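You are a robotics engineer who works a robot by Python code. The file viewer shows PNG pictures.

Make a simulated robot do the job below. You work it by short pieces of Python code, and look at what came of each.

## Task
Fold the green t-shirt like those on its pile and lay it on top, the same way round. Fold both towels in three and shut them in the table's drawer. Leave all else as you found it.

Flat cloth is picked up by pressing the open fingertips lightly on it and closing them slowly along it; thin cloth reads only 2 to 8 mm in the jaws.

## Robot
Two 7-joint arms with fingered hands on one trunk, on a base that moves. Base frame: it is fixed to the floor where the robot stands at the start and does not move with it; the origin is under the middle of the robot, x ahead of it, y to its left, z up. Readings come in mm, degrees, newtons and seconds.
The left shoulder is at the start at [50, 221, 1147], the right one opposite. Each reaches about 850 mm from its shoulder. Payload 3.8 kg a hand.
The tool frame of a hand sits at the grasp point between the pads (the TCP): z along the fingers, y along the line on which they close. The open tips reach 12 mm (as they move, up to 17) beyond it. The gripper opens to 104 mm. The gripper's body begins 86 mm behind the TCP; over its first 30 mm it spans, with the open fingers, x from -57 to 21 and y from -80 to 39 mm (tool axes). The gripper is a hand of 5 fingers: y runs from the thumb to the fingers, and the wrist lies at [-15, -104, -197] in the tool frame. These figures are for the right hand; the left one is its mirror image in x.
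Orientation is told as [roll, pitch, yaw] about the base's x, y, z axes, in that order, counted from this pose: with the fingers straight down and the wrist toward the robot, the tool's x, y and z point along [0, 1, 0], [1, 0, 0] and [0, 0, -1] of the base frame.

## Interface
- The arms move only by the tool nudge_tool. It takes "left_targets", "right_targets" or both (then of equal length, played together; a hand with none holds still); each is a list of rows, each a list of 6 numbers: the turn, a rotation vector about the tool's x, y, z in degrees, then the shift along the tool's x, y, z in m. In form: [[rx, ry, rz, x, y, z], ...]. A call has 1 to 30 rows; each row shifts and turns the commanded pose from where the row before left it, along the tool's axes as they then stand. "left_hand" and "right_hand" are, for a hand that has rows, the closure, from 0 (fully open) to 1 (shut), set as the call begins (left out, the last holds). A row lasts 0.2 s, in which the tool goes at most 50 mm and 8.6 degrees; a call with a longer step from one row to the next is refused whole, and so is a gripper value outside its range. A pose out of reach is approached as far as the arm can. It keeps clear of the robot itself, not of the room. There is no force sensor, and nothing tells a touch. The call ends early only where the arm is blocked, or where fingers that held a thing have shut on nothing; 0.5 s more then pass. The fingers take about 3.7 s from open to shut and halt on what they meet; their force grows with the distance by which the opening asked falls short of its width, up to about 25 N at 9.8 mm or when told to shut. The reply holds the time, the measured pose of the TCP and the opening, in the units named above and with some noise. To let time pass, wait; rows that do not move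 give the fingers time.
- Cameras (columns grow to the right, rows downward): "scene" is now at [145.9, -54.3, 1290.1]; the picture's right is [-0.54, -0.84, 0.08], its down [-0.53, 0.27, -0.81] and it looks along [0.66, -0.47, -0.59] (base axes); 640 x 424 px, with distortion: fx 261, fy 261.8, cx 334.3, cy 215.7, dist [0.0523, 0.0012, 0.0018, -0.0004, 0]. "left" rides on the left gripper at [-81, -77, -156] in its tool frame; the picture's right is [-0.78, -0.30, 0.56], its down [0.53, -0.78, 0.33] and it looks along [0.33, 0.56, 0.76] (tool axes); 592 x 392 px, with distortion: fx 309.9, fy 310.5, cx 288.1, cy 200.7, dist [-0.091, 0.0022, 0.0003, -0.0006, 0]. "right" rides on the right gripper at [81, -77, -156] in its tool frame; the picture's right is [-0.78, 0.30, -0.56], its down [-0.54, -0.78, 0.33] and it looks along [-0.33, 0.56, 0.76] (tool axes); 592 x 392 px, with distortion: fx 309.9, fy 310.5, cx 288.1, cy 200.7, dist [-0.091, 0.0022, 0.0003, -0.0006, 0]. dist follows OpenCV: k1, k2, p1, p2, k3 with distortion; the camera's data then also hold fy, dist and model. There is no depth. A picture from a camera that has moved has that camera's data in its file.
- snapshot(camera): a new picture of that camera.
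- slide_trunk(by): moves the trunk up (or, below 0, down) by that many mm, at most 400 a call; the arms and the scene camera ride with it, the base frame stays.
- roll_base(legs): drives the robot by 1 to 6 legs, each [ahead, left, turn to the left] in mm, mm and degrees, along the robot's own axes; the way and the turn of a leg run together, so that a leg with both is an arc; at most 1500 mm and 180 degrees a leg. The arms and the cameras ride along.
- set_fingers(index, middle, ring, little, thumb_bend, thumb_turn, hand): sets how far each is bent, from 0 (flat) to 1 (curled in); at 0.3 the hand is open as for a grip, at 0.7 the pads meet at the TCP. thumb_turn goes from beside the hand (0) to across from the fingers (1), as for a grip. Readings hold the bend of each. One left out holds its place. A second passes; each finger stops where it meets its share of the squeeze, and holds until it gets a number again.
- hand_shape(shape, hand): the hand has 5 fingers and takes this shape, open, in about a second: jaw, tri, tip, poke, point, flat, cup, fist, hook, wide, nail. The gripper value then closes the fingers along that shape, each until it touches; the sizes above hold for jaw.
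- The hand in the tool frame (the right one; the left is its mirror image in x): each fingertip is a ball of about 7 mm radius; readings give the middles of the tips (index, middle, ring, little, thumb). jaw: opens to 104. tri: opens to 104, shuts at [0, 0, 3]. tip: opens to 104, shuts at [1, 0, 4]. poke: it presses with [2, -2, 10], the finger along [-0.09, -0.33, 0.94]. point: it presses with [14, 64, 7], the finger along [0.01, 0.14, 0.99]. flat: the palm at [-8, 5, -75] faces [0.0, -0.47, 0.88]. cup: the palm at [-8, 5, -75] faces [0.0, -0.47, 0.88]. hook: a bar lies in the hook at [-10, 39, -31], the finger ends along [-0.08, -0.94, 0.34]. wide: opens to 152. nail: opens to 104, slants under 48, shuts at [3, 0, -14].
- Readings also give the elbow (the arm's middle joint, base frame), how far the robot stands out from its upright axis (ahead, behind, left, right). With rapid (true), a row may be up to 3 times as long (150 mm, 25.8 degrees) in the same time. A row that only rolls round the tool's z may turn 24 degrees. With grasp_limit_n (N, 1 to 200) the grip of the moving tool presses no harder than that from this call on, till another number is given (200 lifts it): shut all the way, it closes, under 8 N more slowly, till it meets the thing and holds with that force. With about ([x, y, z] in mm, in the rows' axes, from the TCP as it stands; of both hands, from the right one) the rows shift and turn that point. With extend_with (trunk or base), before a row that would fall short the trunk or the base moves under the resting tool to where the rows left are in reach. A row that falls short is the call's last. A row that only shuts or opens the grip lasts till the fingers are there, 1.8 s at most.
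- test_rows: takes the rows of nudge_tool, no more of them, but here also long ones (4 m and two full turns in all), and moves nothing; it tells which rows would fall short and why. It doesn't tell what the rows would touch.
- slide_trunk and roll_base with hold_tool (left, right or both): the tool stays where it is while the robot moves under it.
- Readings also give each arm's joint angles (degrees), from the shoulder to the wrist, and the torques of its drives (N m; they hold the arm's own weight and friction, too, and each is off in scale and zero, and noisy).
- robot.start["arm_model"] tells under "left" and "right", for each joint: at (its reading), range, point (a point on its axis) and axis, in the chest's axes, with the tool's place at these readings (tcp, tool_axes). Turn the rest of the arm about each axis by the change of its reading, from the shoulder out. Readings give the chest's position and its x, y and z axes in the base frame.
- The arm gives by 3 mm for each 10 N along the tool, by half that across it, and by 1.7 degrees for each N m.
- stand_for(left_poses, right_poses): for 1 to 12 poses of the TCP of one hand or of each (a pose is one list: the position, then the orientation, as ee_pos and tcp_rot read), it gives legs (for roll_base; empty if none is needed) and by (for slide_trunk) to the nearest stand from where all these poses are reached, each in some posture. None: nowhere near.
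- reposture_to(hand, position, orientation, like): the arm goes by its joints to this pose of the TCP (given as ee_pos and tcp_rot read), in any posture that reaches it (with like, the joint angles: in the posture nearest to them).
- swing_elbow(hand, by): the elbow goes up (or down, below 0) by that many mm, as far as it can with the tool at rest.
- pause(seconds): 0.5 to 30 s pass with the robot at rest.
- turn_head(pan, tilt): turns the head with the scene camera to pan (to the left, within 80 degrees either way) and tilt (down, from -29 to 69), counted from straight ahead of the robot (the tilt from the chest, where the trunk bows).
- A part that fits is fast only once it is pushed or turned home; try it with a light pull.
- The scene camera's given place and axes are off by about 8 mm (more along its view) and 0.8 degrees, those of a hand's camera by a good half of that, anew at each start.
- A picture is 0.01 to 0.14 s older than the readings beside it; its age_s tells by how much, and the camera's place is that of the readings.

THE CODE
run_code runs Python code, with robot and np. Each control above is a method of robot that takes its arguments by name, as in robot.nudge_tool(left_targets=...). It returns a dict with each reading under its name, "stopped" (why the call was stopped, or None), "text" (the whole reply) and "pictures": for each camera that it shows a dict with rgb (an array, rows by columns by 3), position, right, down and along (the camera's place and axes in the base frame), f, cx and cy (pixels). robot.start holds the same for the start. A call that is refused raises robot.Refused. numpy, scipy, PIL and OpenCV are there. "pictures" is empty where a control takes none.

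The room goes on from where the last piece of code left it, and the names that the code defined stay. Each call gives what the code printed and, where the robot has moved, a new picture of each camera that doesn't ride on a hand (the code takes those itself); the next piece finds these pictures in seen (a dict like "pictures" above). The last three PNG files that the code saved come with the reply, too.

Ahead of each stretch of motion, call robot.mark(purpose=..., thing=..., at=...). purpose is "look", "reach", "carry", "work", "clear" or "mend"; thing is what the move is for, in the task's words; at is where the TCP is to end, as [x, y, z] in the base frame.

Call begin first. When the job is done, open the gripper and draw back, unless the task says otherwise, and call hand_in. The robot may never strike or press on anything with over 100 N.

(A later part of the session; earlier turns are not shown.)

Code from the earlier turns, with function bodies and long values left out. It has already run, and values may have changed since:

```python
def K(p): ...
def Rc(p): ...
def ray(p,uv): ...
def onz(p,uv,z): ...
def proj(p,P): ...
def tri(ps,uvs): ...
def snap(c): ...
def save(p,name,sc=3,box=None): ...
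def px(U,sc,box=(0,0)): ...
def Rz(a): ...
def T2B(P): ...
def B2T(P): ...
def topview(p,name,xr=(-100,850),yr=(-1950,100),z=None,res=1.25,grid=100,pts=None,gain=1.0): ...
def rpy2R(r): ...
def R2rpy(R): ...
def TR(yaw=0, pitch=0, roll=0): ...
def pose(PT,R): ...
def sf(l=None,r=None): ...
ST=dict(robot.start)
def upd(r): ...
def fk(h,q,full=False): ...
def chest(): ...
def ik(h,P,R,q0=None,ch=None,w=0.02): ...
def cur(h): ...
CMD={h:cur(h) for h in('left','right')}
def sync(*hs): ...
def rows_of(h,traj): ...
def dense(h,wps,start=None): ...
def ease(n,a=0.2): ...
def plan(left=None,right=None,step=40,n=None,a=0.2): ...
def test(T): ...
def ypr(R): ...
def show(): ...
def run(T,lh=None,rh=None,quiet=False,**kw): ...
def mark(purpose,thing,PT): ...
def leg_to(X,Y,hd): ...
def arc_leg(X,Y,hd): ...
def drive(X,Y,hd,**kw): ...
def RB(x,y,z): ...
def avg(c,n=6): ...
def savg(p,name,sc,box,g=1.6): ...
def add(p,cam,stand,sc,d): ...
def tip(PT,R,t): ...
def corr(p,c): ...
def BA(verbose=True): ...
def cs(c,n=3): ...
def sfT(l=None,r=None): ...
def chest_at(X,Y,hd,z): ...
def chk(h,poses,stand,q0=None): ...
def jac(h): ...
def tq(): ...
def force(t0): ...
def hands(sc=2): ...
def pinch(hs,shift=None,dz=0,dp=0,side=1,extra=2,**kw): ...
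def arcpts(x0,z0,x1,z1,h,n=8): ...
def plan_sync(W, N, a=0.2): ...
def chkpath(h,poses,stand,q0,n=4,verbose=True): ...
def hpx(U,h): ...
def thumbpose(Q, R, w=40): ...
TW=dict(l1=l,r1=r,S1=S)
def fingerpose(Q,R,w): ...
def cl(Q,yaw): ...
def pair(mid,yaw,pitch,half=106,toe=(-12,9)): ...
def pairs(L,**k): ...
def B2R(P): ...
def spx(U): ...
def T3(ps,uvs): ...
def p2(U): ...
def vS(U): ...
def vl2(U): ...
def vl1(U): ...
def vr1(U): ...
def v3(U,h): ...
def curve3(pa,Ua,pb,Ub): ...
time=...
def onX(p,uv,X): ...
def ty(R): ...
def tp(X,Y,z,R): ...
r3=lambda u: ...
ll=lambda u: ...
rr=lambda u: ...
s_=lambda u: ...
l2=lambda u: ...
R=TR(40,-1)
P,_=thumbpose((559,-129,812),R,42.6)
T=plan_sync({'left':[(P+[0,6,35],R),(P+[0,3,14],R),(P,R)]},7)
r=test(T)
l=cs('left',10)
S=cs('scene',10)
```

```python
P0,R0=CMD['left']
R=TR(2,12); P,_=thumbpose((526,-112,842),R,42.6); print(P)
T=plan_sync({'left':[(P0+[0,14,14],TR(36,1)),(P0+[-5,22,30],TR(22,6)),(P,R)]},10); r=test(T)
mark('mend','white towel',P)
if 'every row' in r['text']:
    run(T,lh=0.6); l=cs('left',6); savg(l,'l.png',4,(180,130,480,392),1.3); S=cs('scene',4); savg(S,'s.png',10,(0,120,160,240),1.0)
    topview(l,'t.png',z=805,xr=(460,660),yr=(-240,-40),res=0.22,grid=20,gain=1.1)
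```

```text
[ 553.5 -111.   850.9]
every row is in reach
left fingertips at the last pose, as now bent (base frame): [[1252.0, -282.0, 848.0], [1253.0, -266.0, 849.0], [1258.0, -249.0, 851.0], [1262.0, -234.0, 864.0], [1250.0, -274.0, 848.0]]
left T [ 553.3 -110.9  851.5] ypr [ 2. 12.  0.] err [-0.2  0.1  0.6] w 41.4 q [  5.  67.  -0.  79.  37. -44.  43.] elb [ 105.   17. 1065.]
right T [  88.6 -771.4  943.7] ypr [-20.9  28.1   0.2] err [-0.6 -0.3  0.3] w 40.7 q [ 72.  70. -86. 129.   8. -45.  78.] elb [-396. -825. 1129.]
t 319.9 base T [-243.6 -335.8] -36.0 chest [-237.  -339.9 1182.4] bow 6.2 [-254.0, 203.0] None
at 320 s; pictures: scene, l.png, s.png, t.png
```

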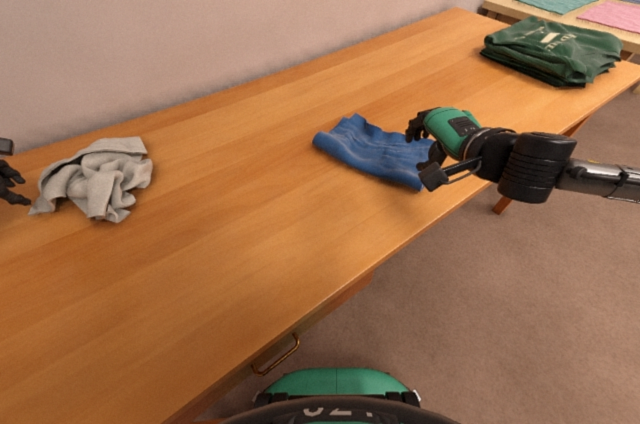

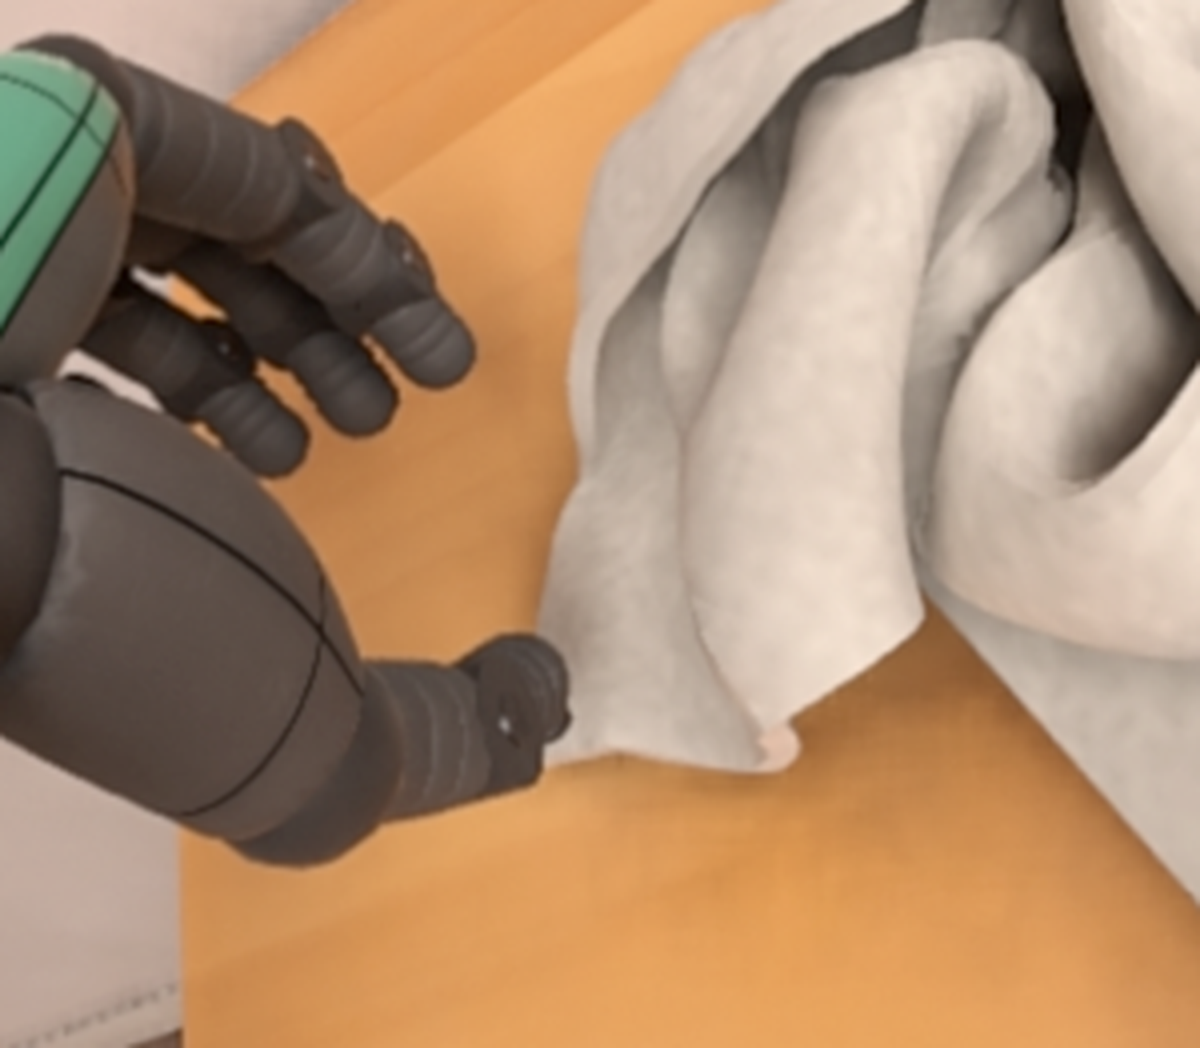

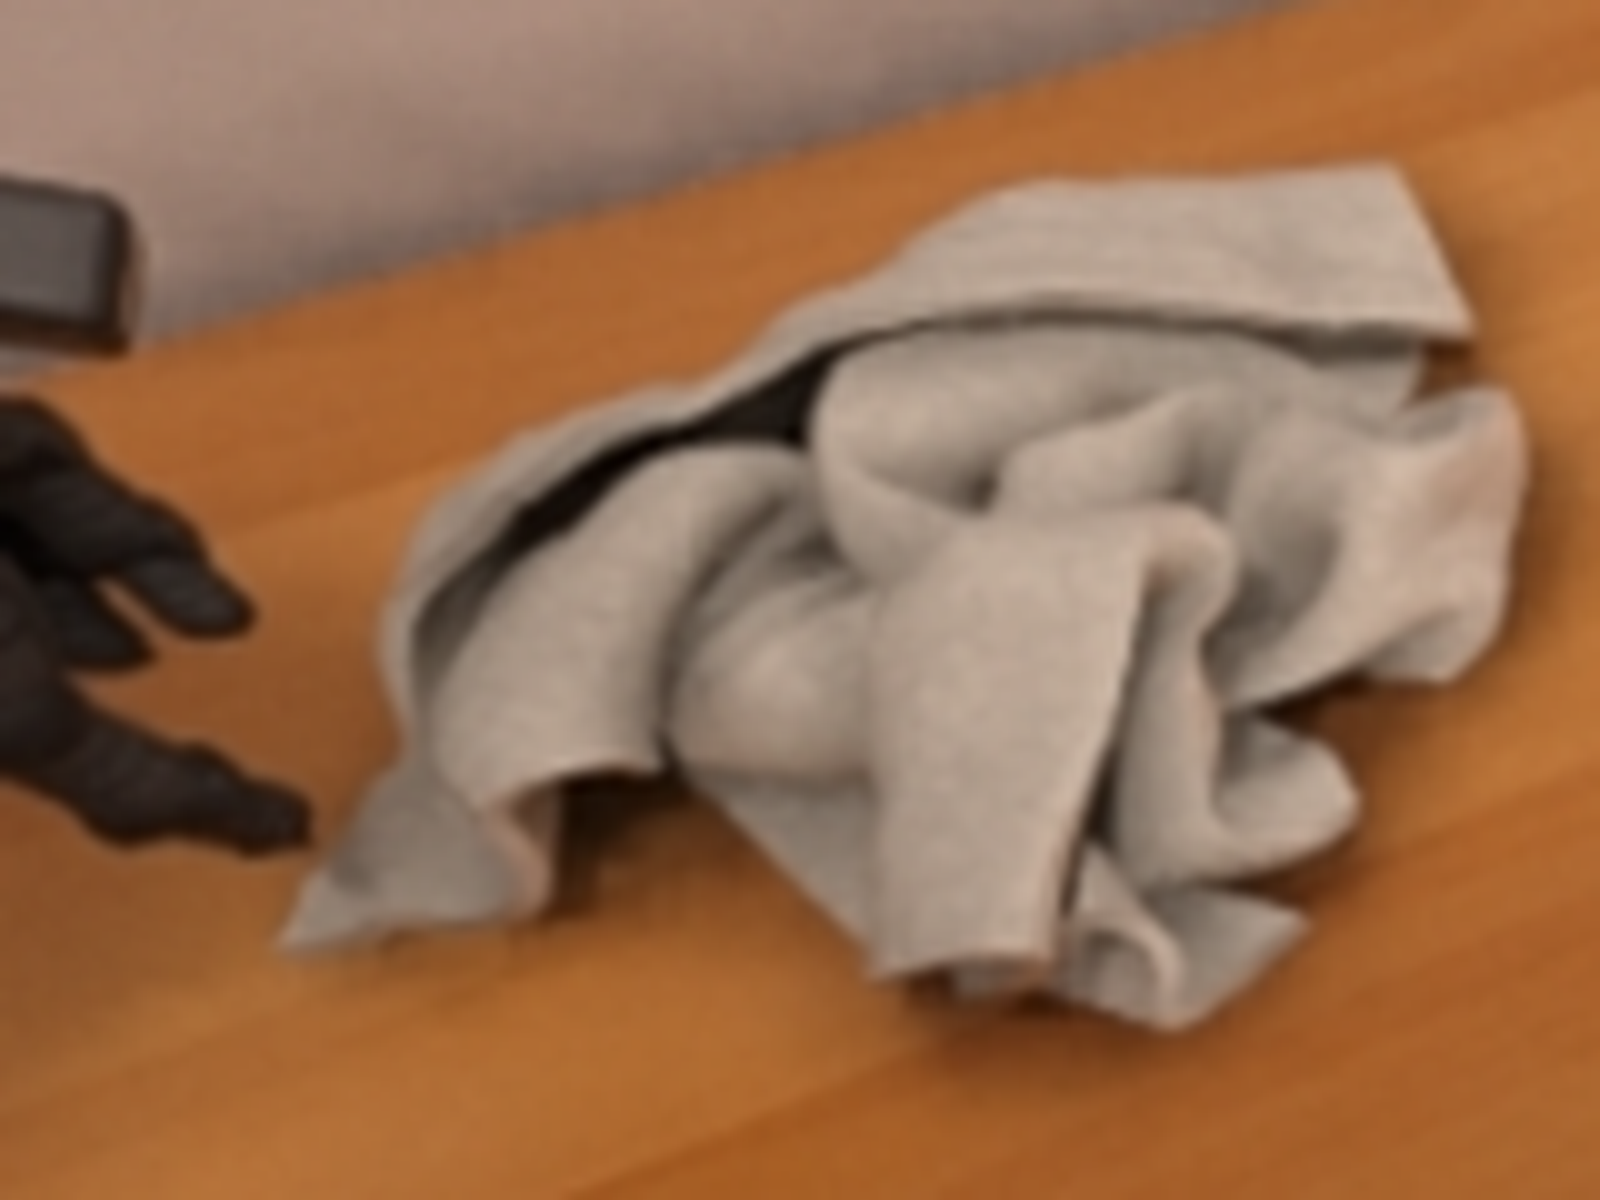

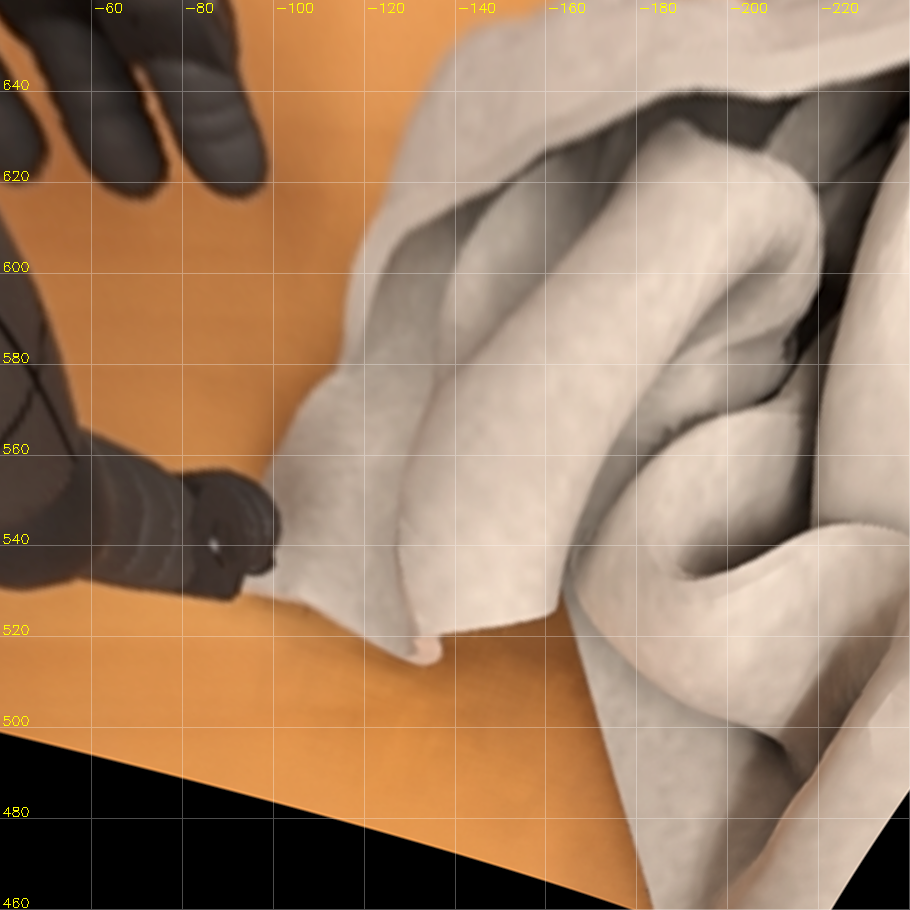

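```python
R1=TR(-4,12); R2=TR(-22,10)
W={'left':[thumbpose((535,-112,822),R1,41.4),thumbpose((535,-112,809.5),R1,41.4)]}
T=plan_sync(W,4); run(T,quiet=True); show()
W={'left':[thumbpose((492,-76,809.5),R2,41.4)]}
mark('mend','white towel',W['left'][-1][0])
T=plan_sync(W,6); run(T)
l=cs('left',6); savg(l,'l.png',4,(180,130,480,392),1.3); S=cs('scene',4); savg(S,'s.png',8,(0,120,180,260),1.0)
topview(l,'t.png',z=805,xr=(440,660),yr=(-240,-20),res=0.22,grid=20,gain=1.1)
```

```text
left T [ 561.4 -114.6  821.6] ypr [-4.1 12.1  0. ] err [-0.5 -0.7  3.3] w 41.4 q [ 11.  65.  -6.  72.  43. -36.  30.] elb [ 111.    5. 1053.]
right T [  87.8 -771.3  943.9] ypr [-20.9  28.1   0.2] err [-1.4 -0.3  0.5] w 40.7 q [ 72.  70. -86. 129.   8. -45.  78.] elb [-396. -825. 1129.]
t 321.2 base T [-243.6 -335.7] -36.0 chest [-238.2 -340.2 1182.5] bow 6.2 [-254.0, 203.0] None
left T [518.5 -86.6 821.5] ypr [-21.9  10.3   0.1] err [ 1.2 -0.4  4.1] w 42.2 q [-18.  78.   7.  74.  91. -23.  -9.] elb [  96.   45. 1112.]
right T [  88.2 -771.5  943.6] ypr [-20.9  28.1   0.2] err [-1.  -0.5  0.2] w 40.7 q [ 73.  70. -86. 129.   9. -45.  78.] elb [-396. -826. 1129.]
t 322.7 base T [-243.6 -335.8] -36.0 chest [-237.3 -340.4 1181.5] bow 6.3 [-254.0, 203.0] None
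at 323 s; pictures: scene, l.png, s.png, t.png
```

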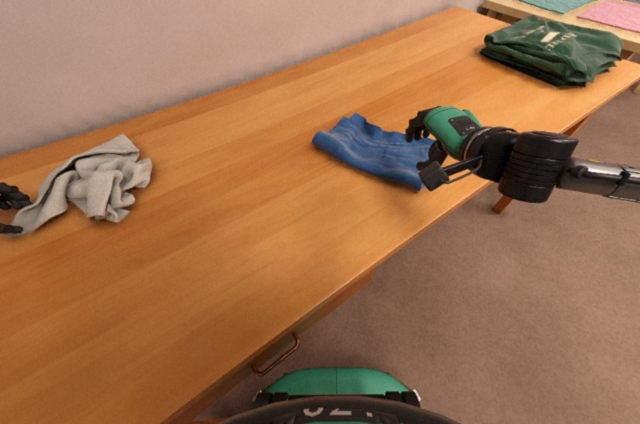

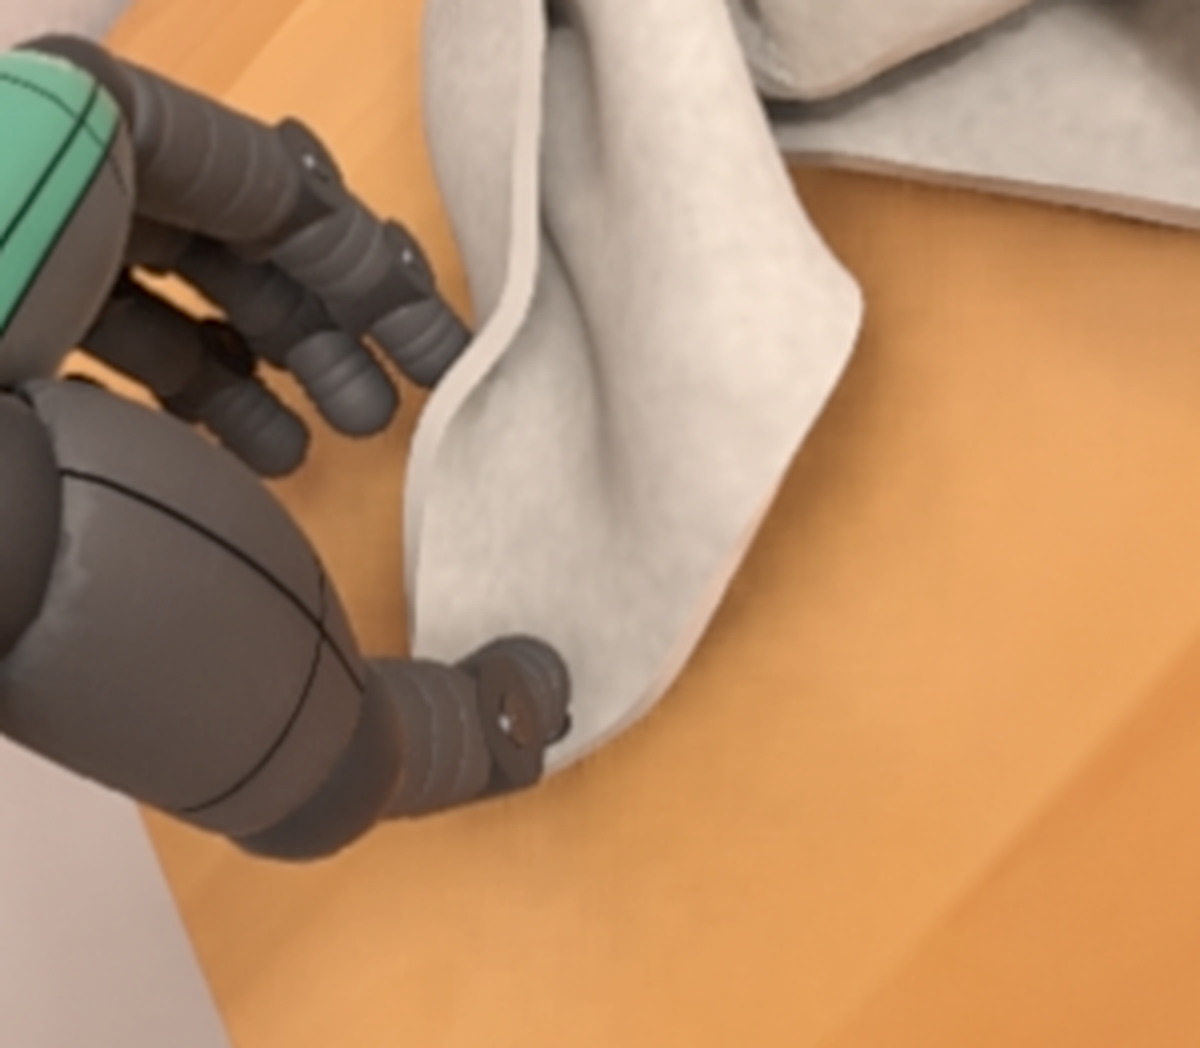

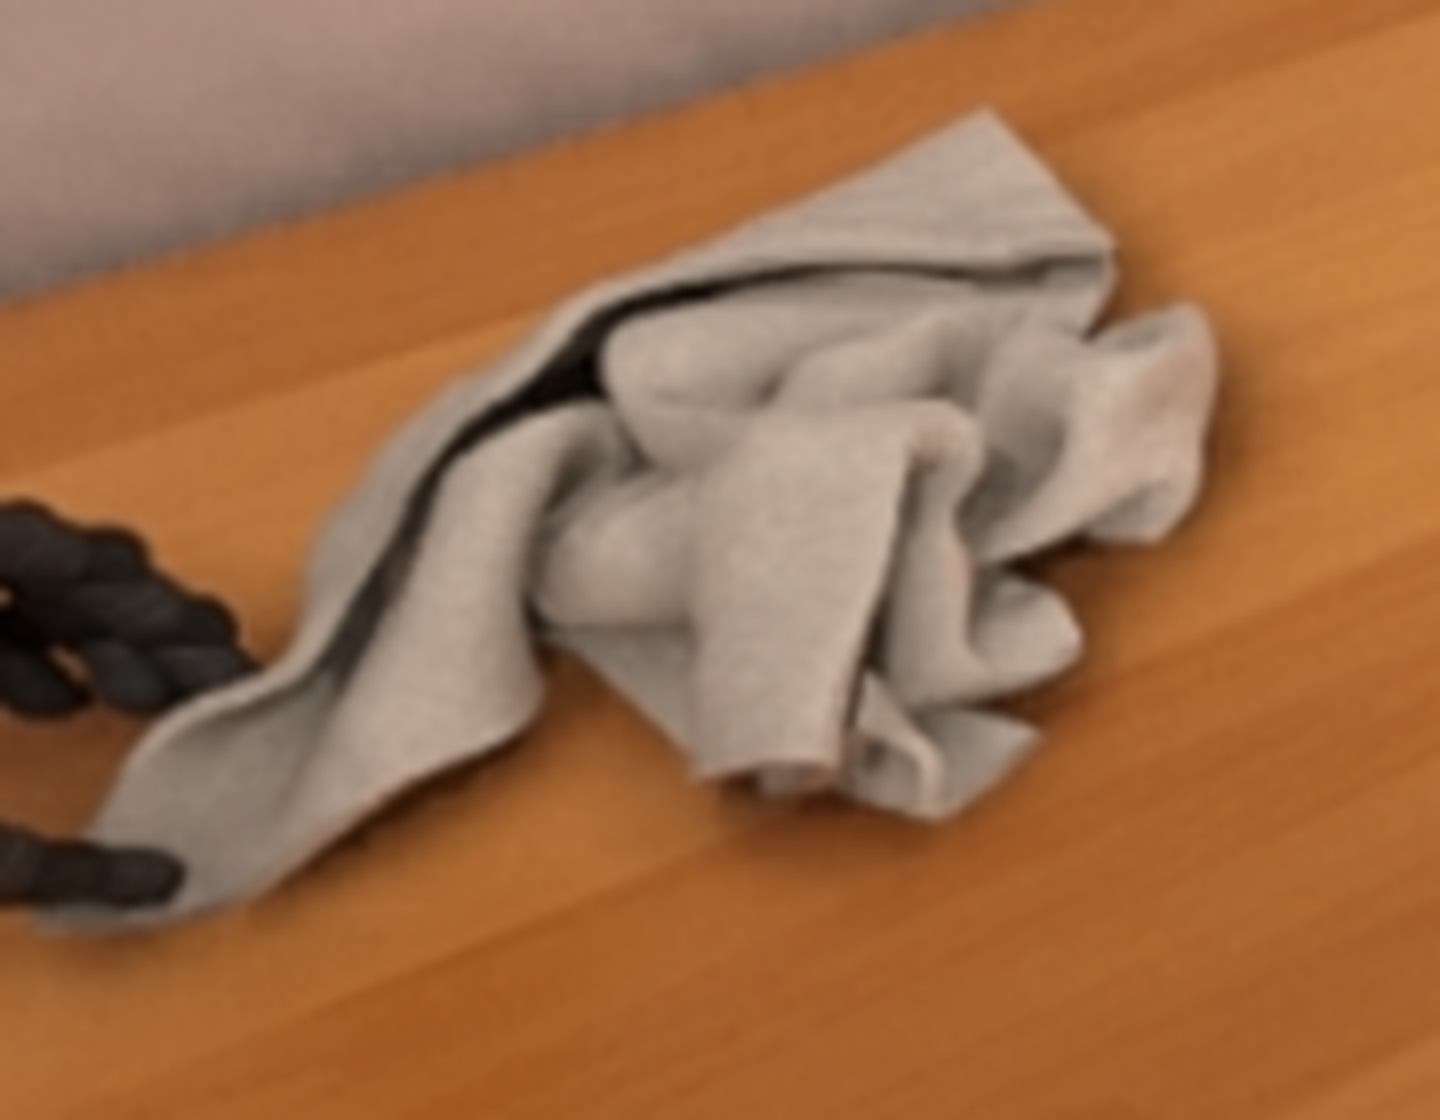

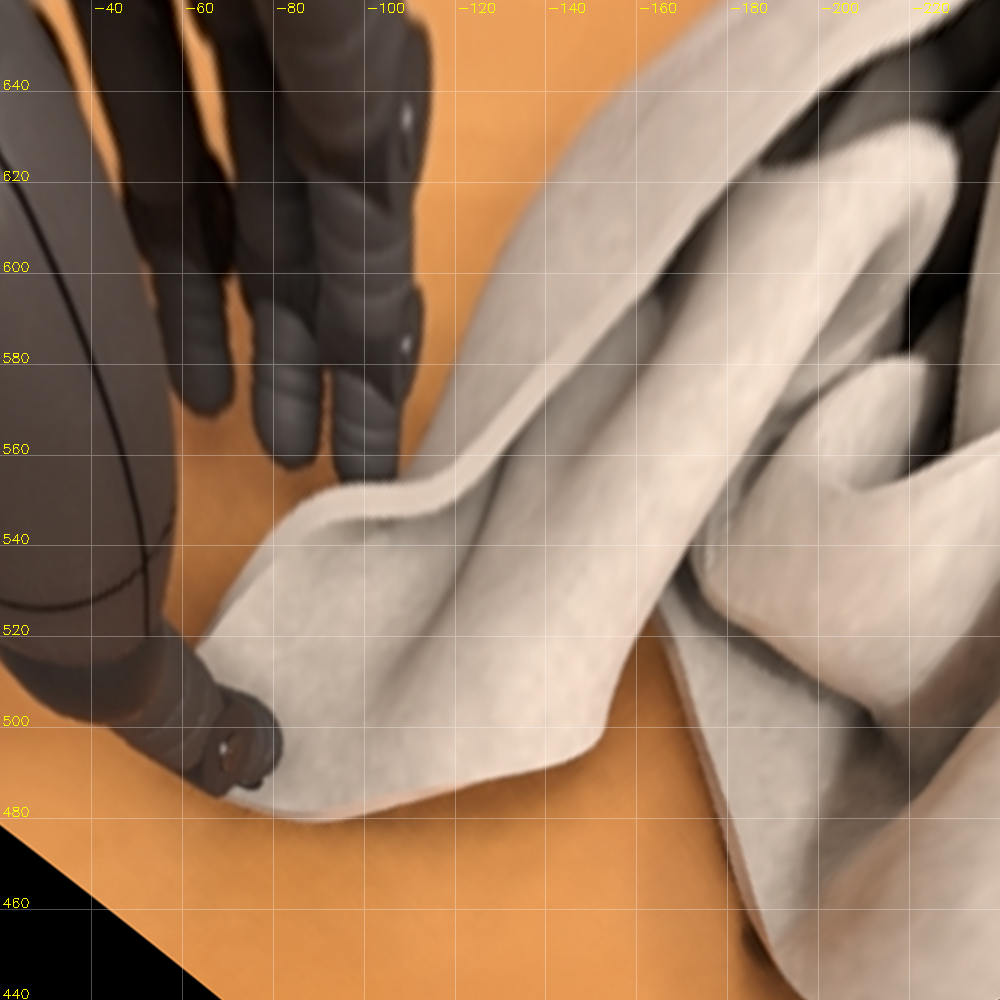

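```python
S=cs('scene',8); savg(S,'s.png',20,(0,180,70,245),1.5)
l4=lambda u:px(u,4,(180,130)); s8=lambda u:px(u,8,(0,120))
C=curve3(l,[l4(u) for u in [(415,650),(410,560),(412,480),(435,415),(480,360),(520,280),(528,150)]],S,[s8(u) for u in [(30,915),(90,835),(125,770),(170,720),(240,695),(300,665),(380,550),(450,440)]])
print(B2T(onz(S,s8((35,920)),806)).round())
```

```text
[513. -66. 810.] 29 0.1
[522. -75. 815.] 47 0.0
[530. -85. 818.] 64 0.2
[536. -95. 818.] 83 0.0
[ 535. -107.  819.] 101 0.0
[ 536. -121.  823.] 122 0.1
[ 546. -138.  831.] 148 0.0
[[496. -53. 806.]]
at 323 s; pictures: s.png
```

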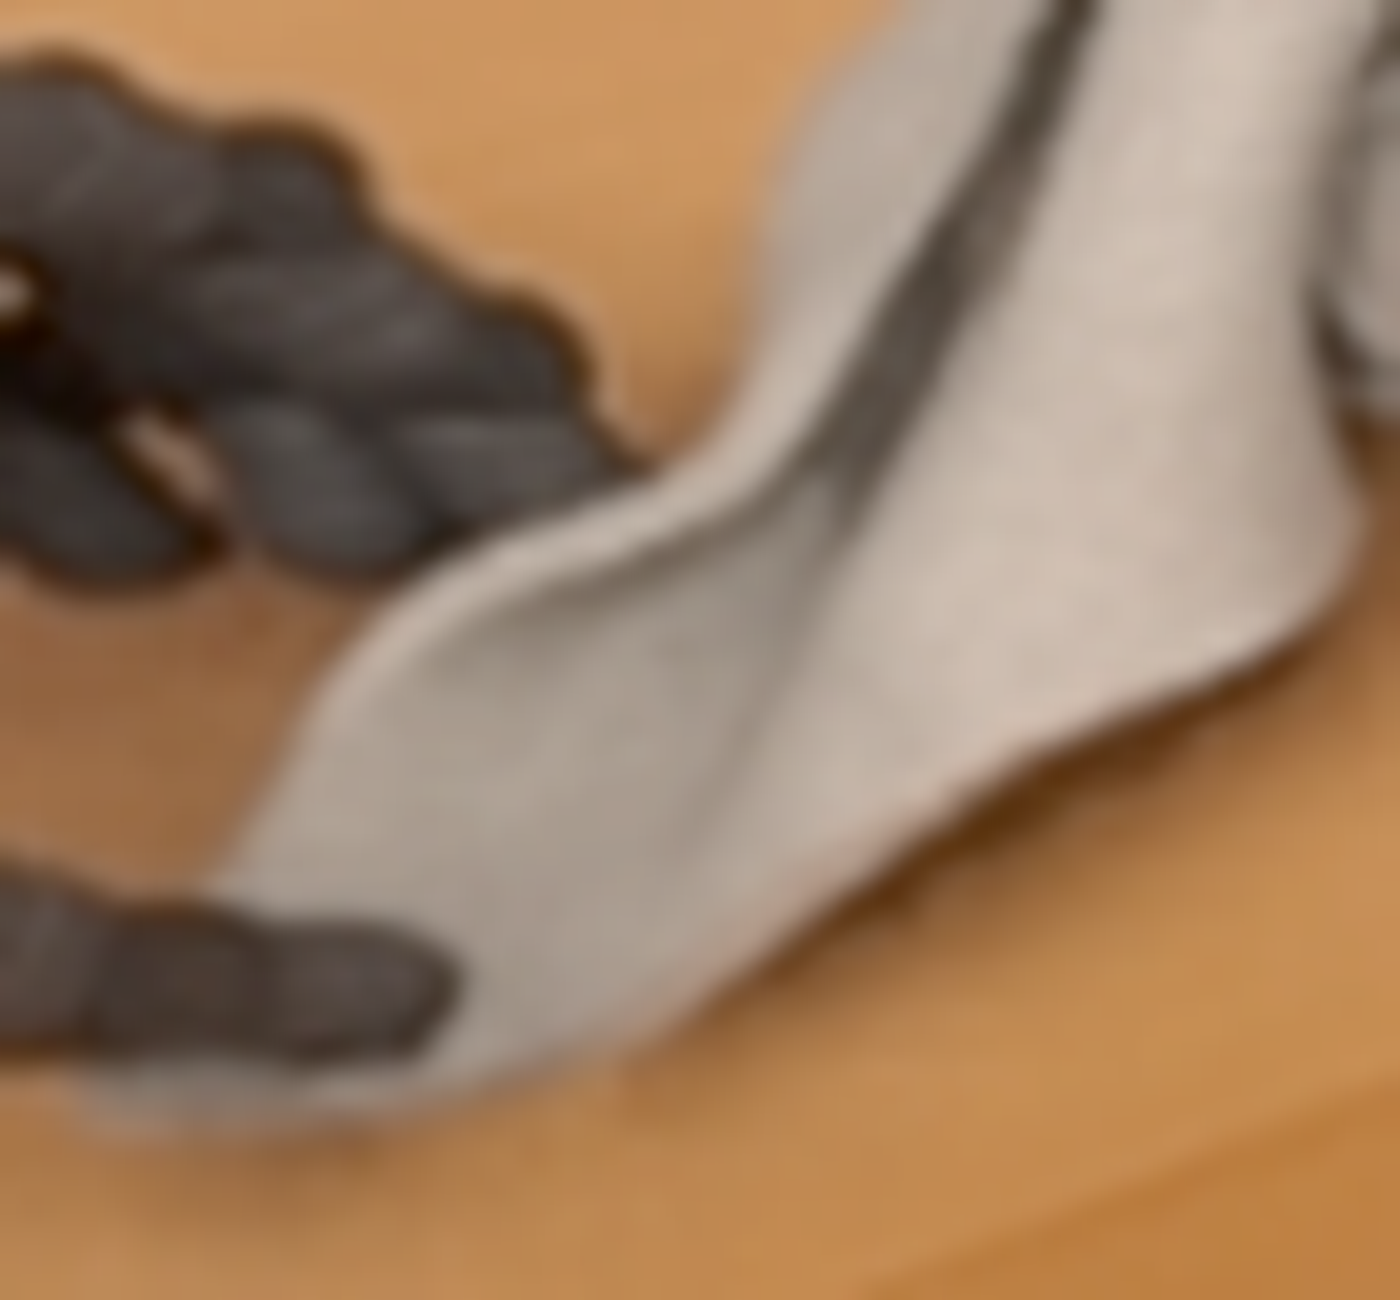

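```python
Ra=TR(-10,9); Rb=TR(20,4); Rc_=TR(40,-1.5)
W={'left':[thumbpose((495,-80,819),Ra,42.2),thumbpose((503,-94,820),Rb,42.2),thumbpose((506,-98,817),TR(38,0),42.2),thumbpose((506,-98,811),Rc_,42.2)]}
mark('reach','white towel',W['left'][-1][0])
T=plan_sync(W,12); r=test(T)
if 'every row' in r['text']:
    run(T); l=cs('left',6); savg(l,'l.png',5,(200,150,440,360),1.5); S=cs('scene',6); savg(S,'s.png',14,(0,160,100,250),1.5)
```

```text
every row is in reach
left fingertips at the last pose, as now bent (base frame): [[1264.0, -233.0, 809.0], [1258.0, -217.0, 809.0], [1252.0, -201.0, 813.0], [1249.0, -186.0, 825.0], [1209.0, -248.0, 812.0]]
left T [527.9 -79.9 814.9] ypr [40.  -1.6 -0.4] err [-0.  -0.3  1.6] w 42.2 q [ 24.  60. -12.  69.  28. -73.  70.] elb [ 132.  -23. 1044.]
right T [  88.5 -771.1  943.7] ypr [-20.9  28.1   0.2] err [-0.7 -0.   0.3] w 40.7 q [ 73.  70. -86. 129.   9. -45.  78.] elb [-396. -826. 1129.]
t 325.6 base T [-243.6 -335.7] -36.0 chest [-237.1 -340.2 1181.2] bow 6.3 [-254.0, 203.0] None
at 326 s; pictures: scene, l.png, s.png
```

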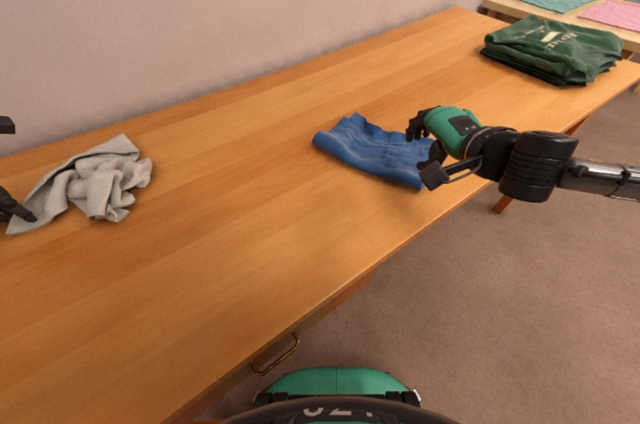

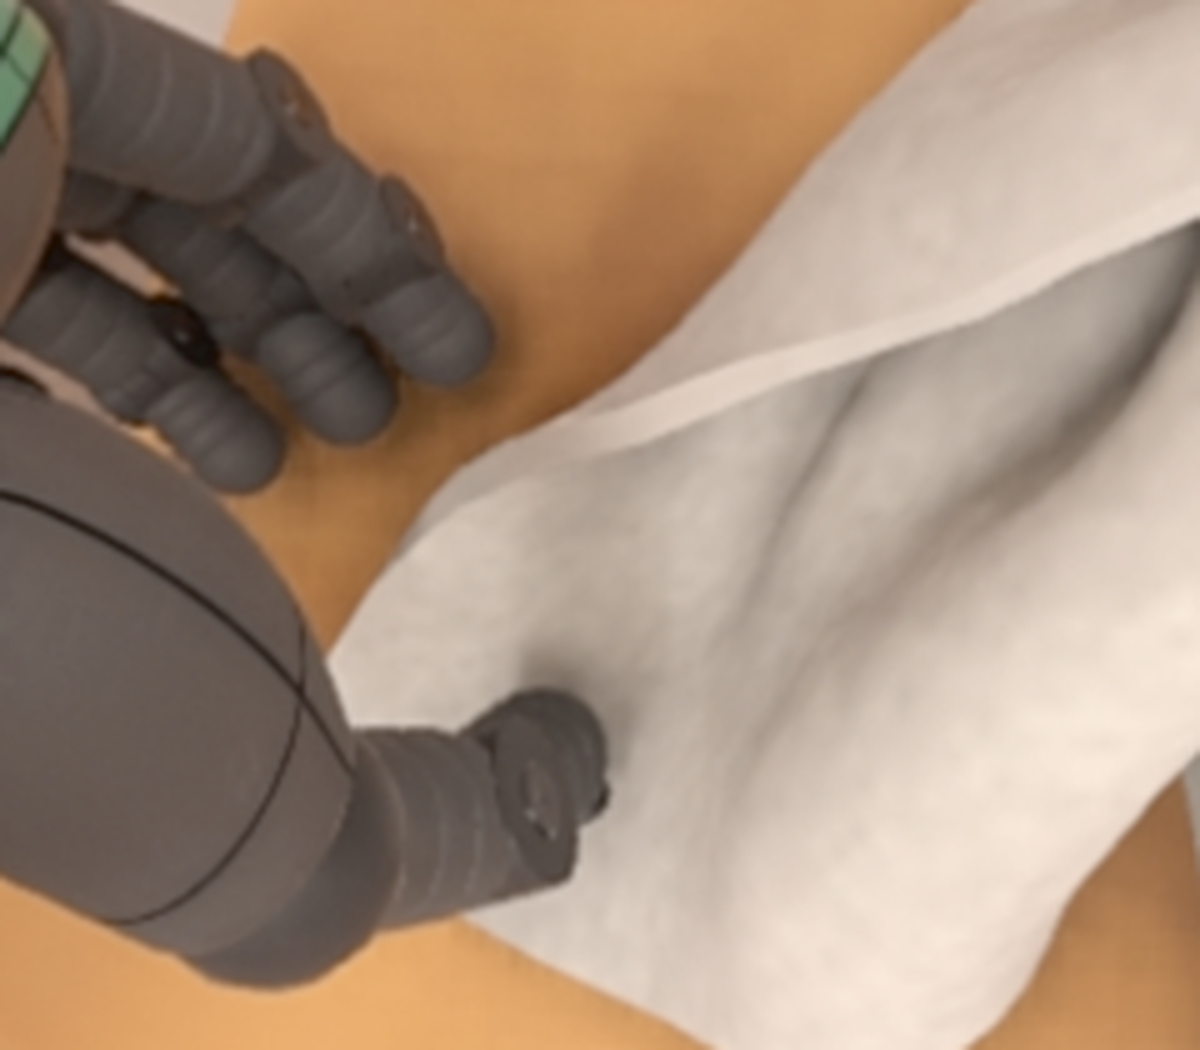

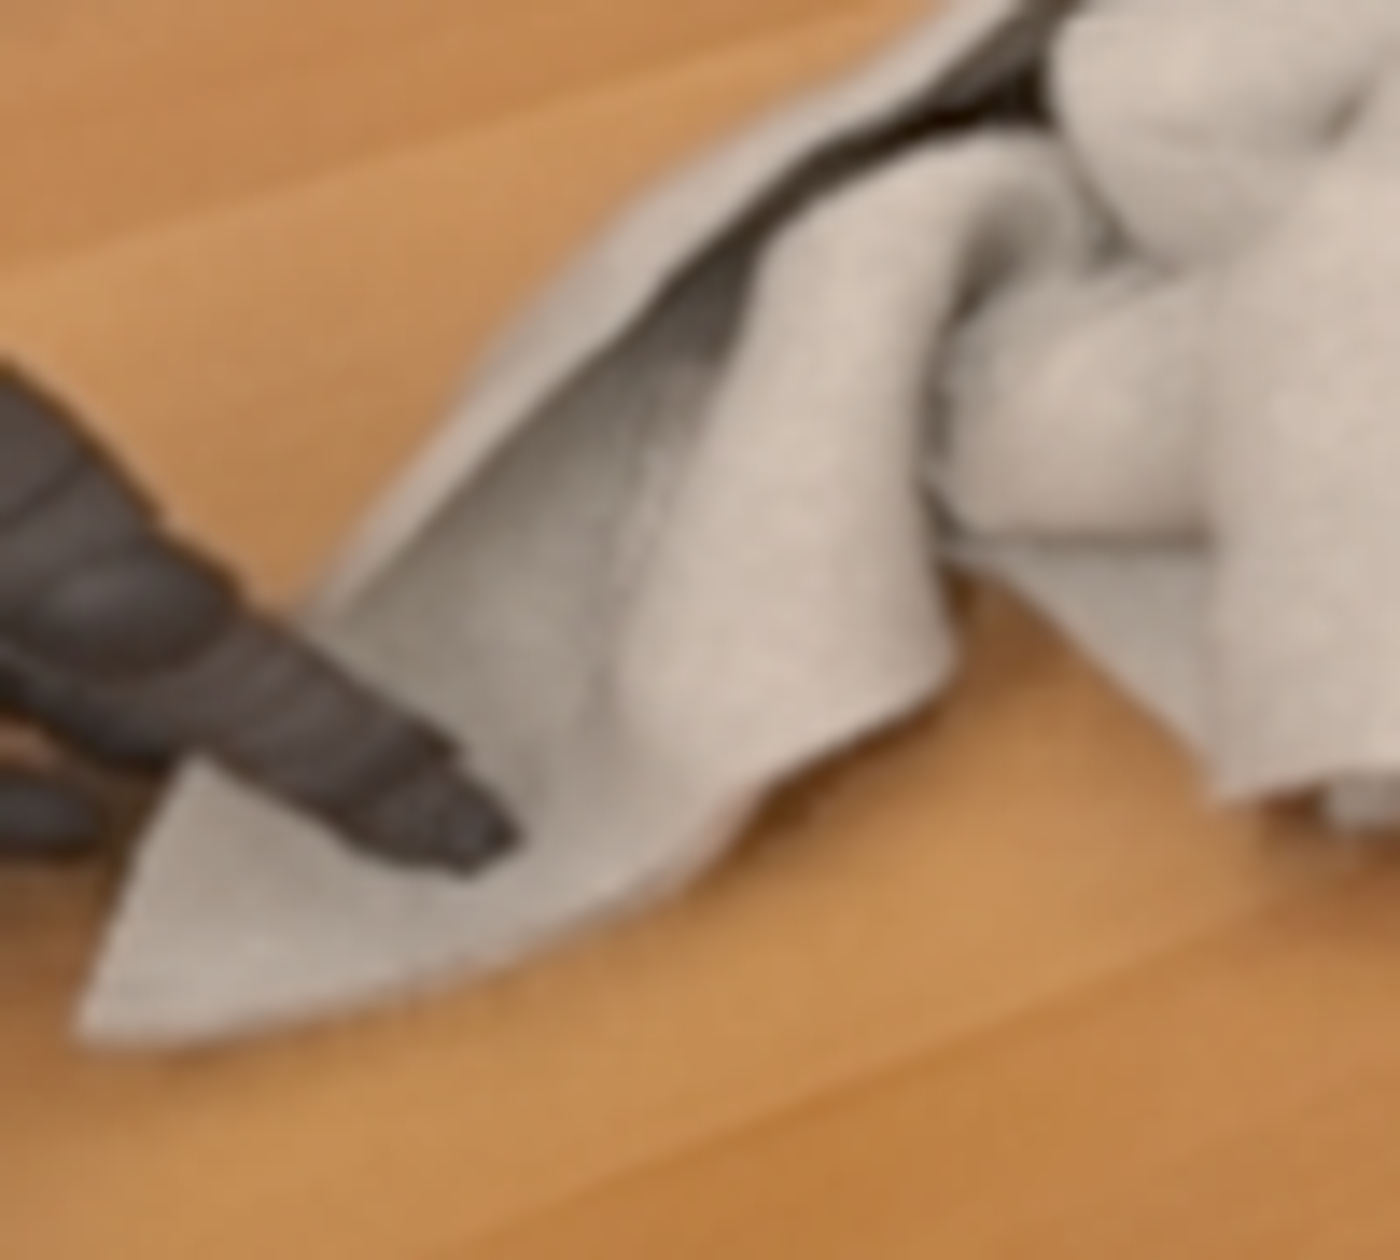

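```python
mark('work','white towel',CMD['left'][0])
pinch(['left'],side=-0.9)
l=cs('left',6); savg(l,'l.png',5,(200,150,440,360),1.5); S=cs('scene',6); savg(S,'s.png',14,(0,160,100,250),1.5); print(ST['left_fingertips'])
```

```text
left T [515.3 -90.6 815.5] ypr [40.  -1.5 -0.4] err [ 0.2 -0.2  2.2] w 0.0 q [ 21.  61. -11.  74.  28. -74.  72.] elb [ 125.  -16. 1044.]
right T [  88.3 -771.3  943.6] ypr [-20.9  28.1   0.2] err [-0.9 -0.2  0.2] w 40.7 q [ 73.  70. -86. 129.   9. -45.  78.] elb [-396. -826. 1128.]
t 328.1 base T [-243.6 -335.8] -36.0 chest [-237.2 -340.4 1181.1] bow 6.3 [-254.0, 203.0] None
[[-7.5, 5.6, 5.0], [8.9, 3.2, 4.3], [28.3, -0.6, 0.1], [42.6, 1.5, -12.7], [-1.5, -7.4, 3.0]]
at 328 s; pictures: scene, l.png, s.png
```

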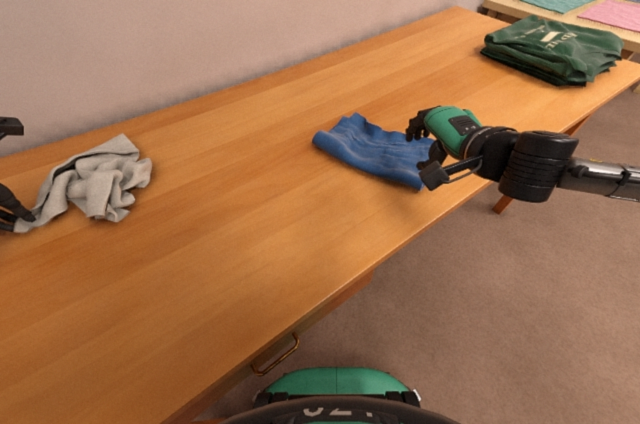

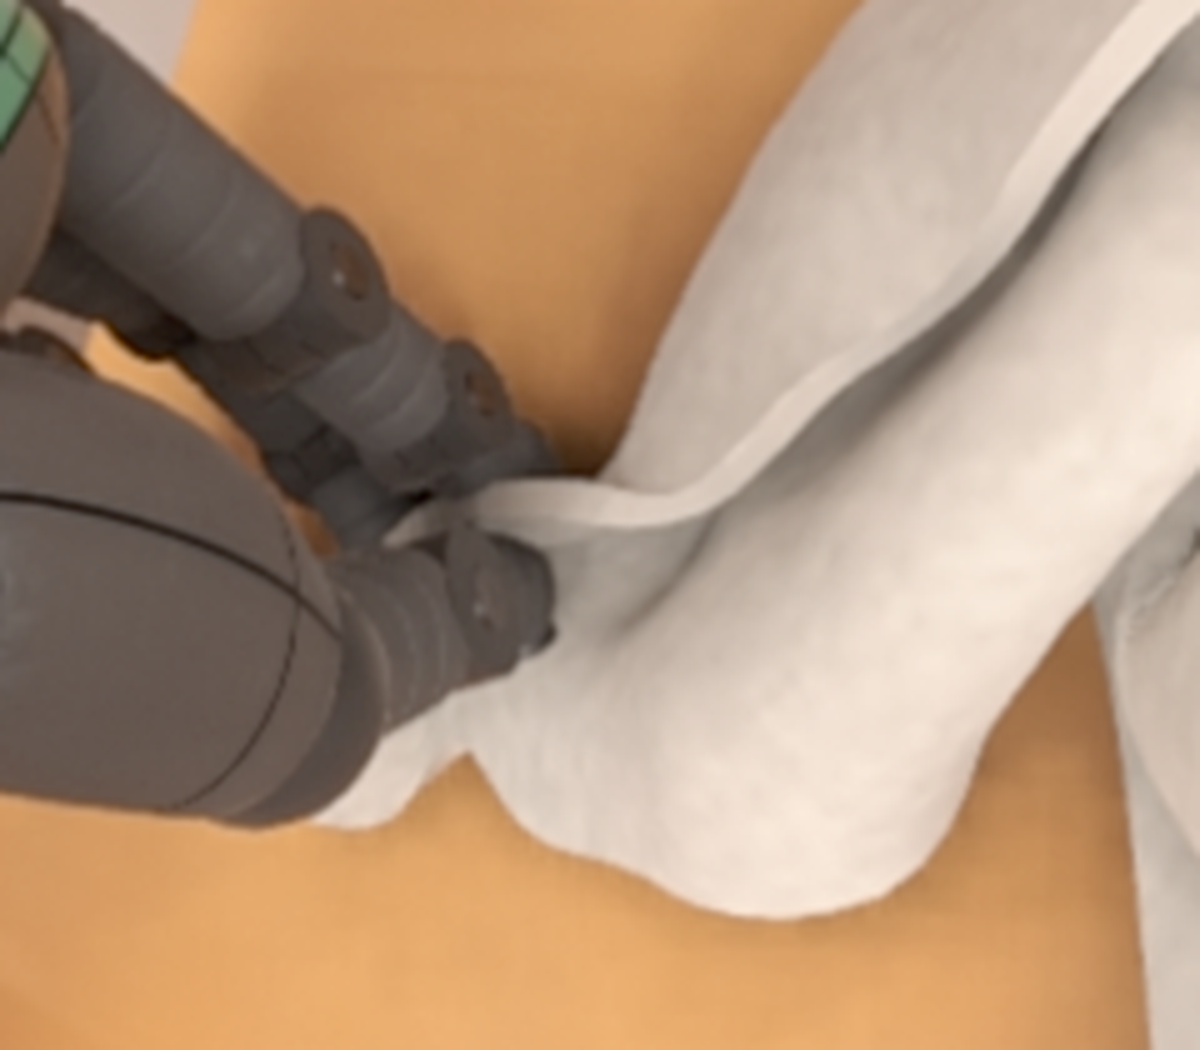

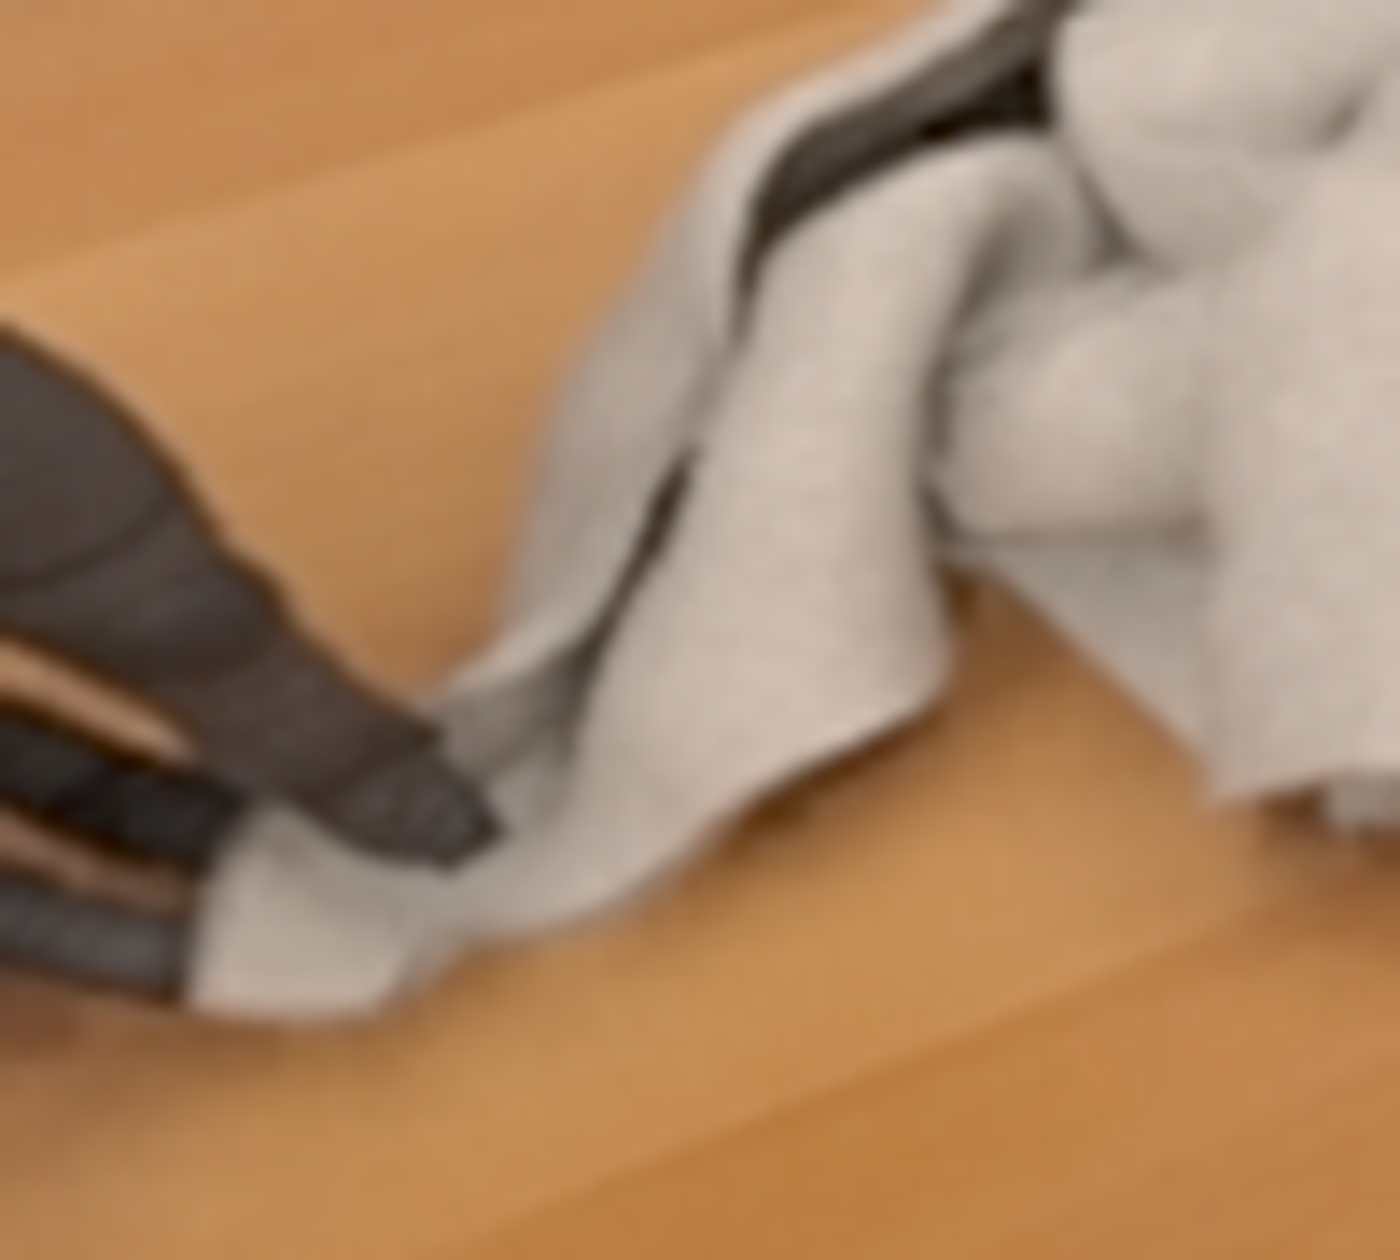

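```python
W={'left':[((510,-95,880),TR(36,2)),((450,-125,1010),TR(20,12)),((370,-165,1120),TR(5,22)),((300,-200,1180),TR(-5,30))]}
T=plan_sync(W,17); r=test(T)
mark('carry','white towel',W['left'][-1][0])
if 'every row' in r['text']:
    run(T); time.sleep(1.0)
    S=cs('scene',4); savg(S,'s.png',3,(0,0,400,340),1.2); l=cs('left',3); savg(l,'l.png',2,(0,0,592,392),1.2); TW['W3']=S
```

```text
left hand would fall short: row 15, 16, 17 (row 15: joint 4 at its end (1 is at the shoulder); short by 14.0 mm and 2.0 degrees; the last pose is in reach with the trunk moved by -100.0 mm; with extend_with the robot looks for a place from which the rows are in reach)
left fingertips at the last pose, as now bent (base frame): [[985.0, -286.0, 1179.0], [989.0, -270.0, 1178.0], [993.0, -251.0, 1180.0], [995.0, -235.0, 1192.0], [976.0, -275.0, 1174.0]]
at 328 s; pictures: scene
```

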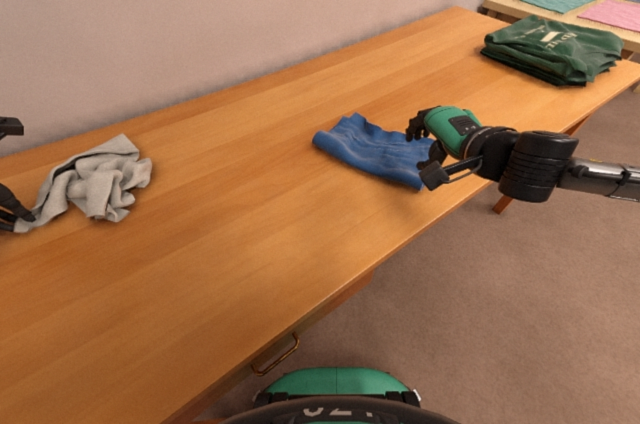

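```python
W={'left':[((510,-95,880),TR(36,2)),((470,-120,990),TR(20,12)),((420,-150,1075),TR(5,24))]}
T=plan_sync(W,12); r=test(T)
mark('carry','white towel',W['left'][-1][0])
if 'every row' in r['text']:
    run(T); time.sleep(1.0)
    S=cs('scene',4); savg(S,'s.png',4,(0,0,280,300),1.2); l=cs('left',3); savg(l,'l.png',2,(0,0,592,392),1.2); TW['W3']=S
```

```text
every row is in reach
left fingertips at the last pose, as now bent (base frame): [[1116.0, -277.0, 1073.0], [1117.0, -261.0, 1073.0], [1118.0, -241.0, 1075.0], [1118.0, -226.0, 1087.0], [1105.0, -268.0, 1070.0]]
left T [ 420.3 -150.2 1075.9] ypr [ 5.1 23.9  0. ] err [ 0.3 -0.2  0.9] w 0.0 q [-19.  58.  49. 129.  30. -81.  46.] elb [  44.   50. 1047.]
right T [  88.9 -771.1  943.5] ypr [-20.9  28.1   0.2] err [-0.3 -0.   0.1] w 40.7 q [ 72.  70. -86. 129.   8. -45.  78.] elb [-396. -825. 1130.]
t 331.7 base T [-243.6 -335.7] -36.0 chest [-237.  -339.8 1182.9] bow 6.2 [-254.0, 203.0] None
at 332 s; pictures: scene, s.png, l.png
```

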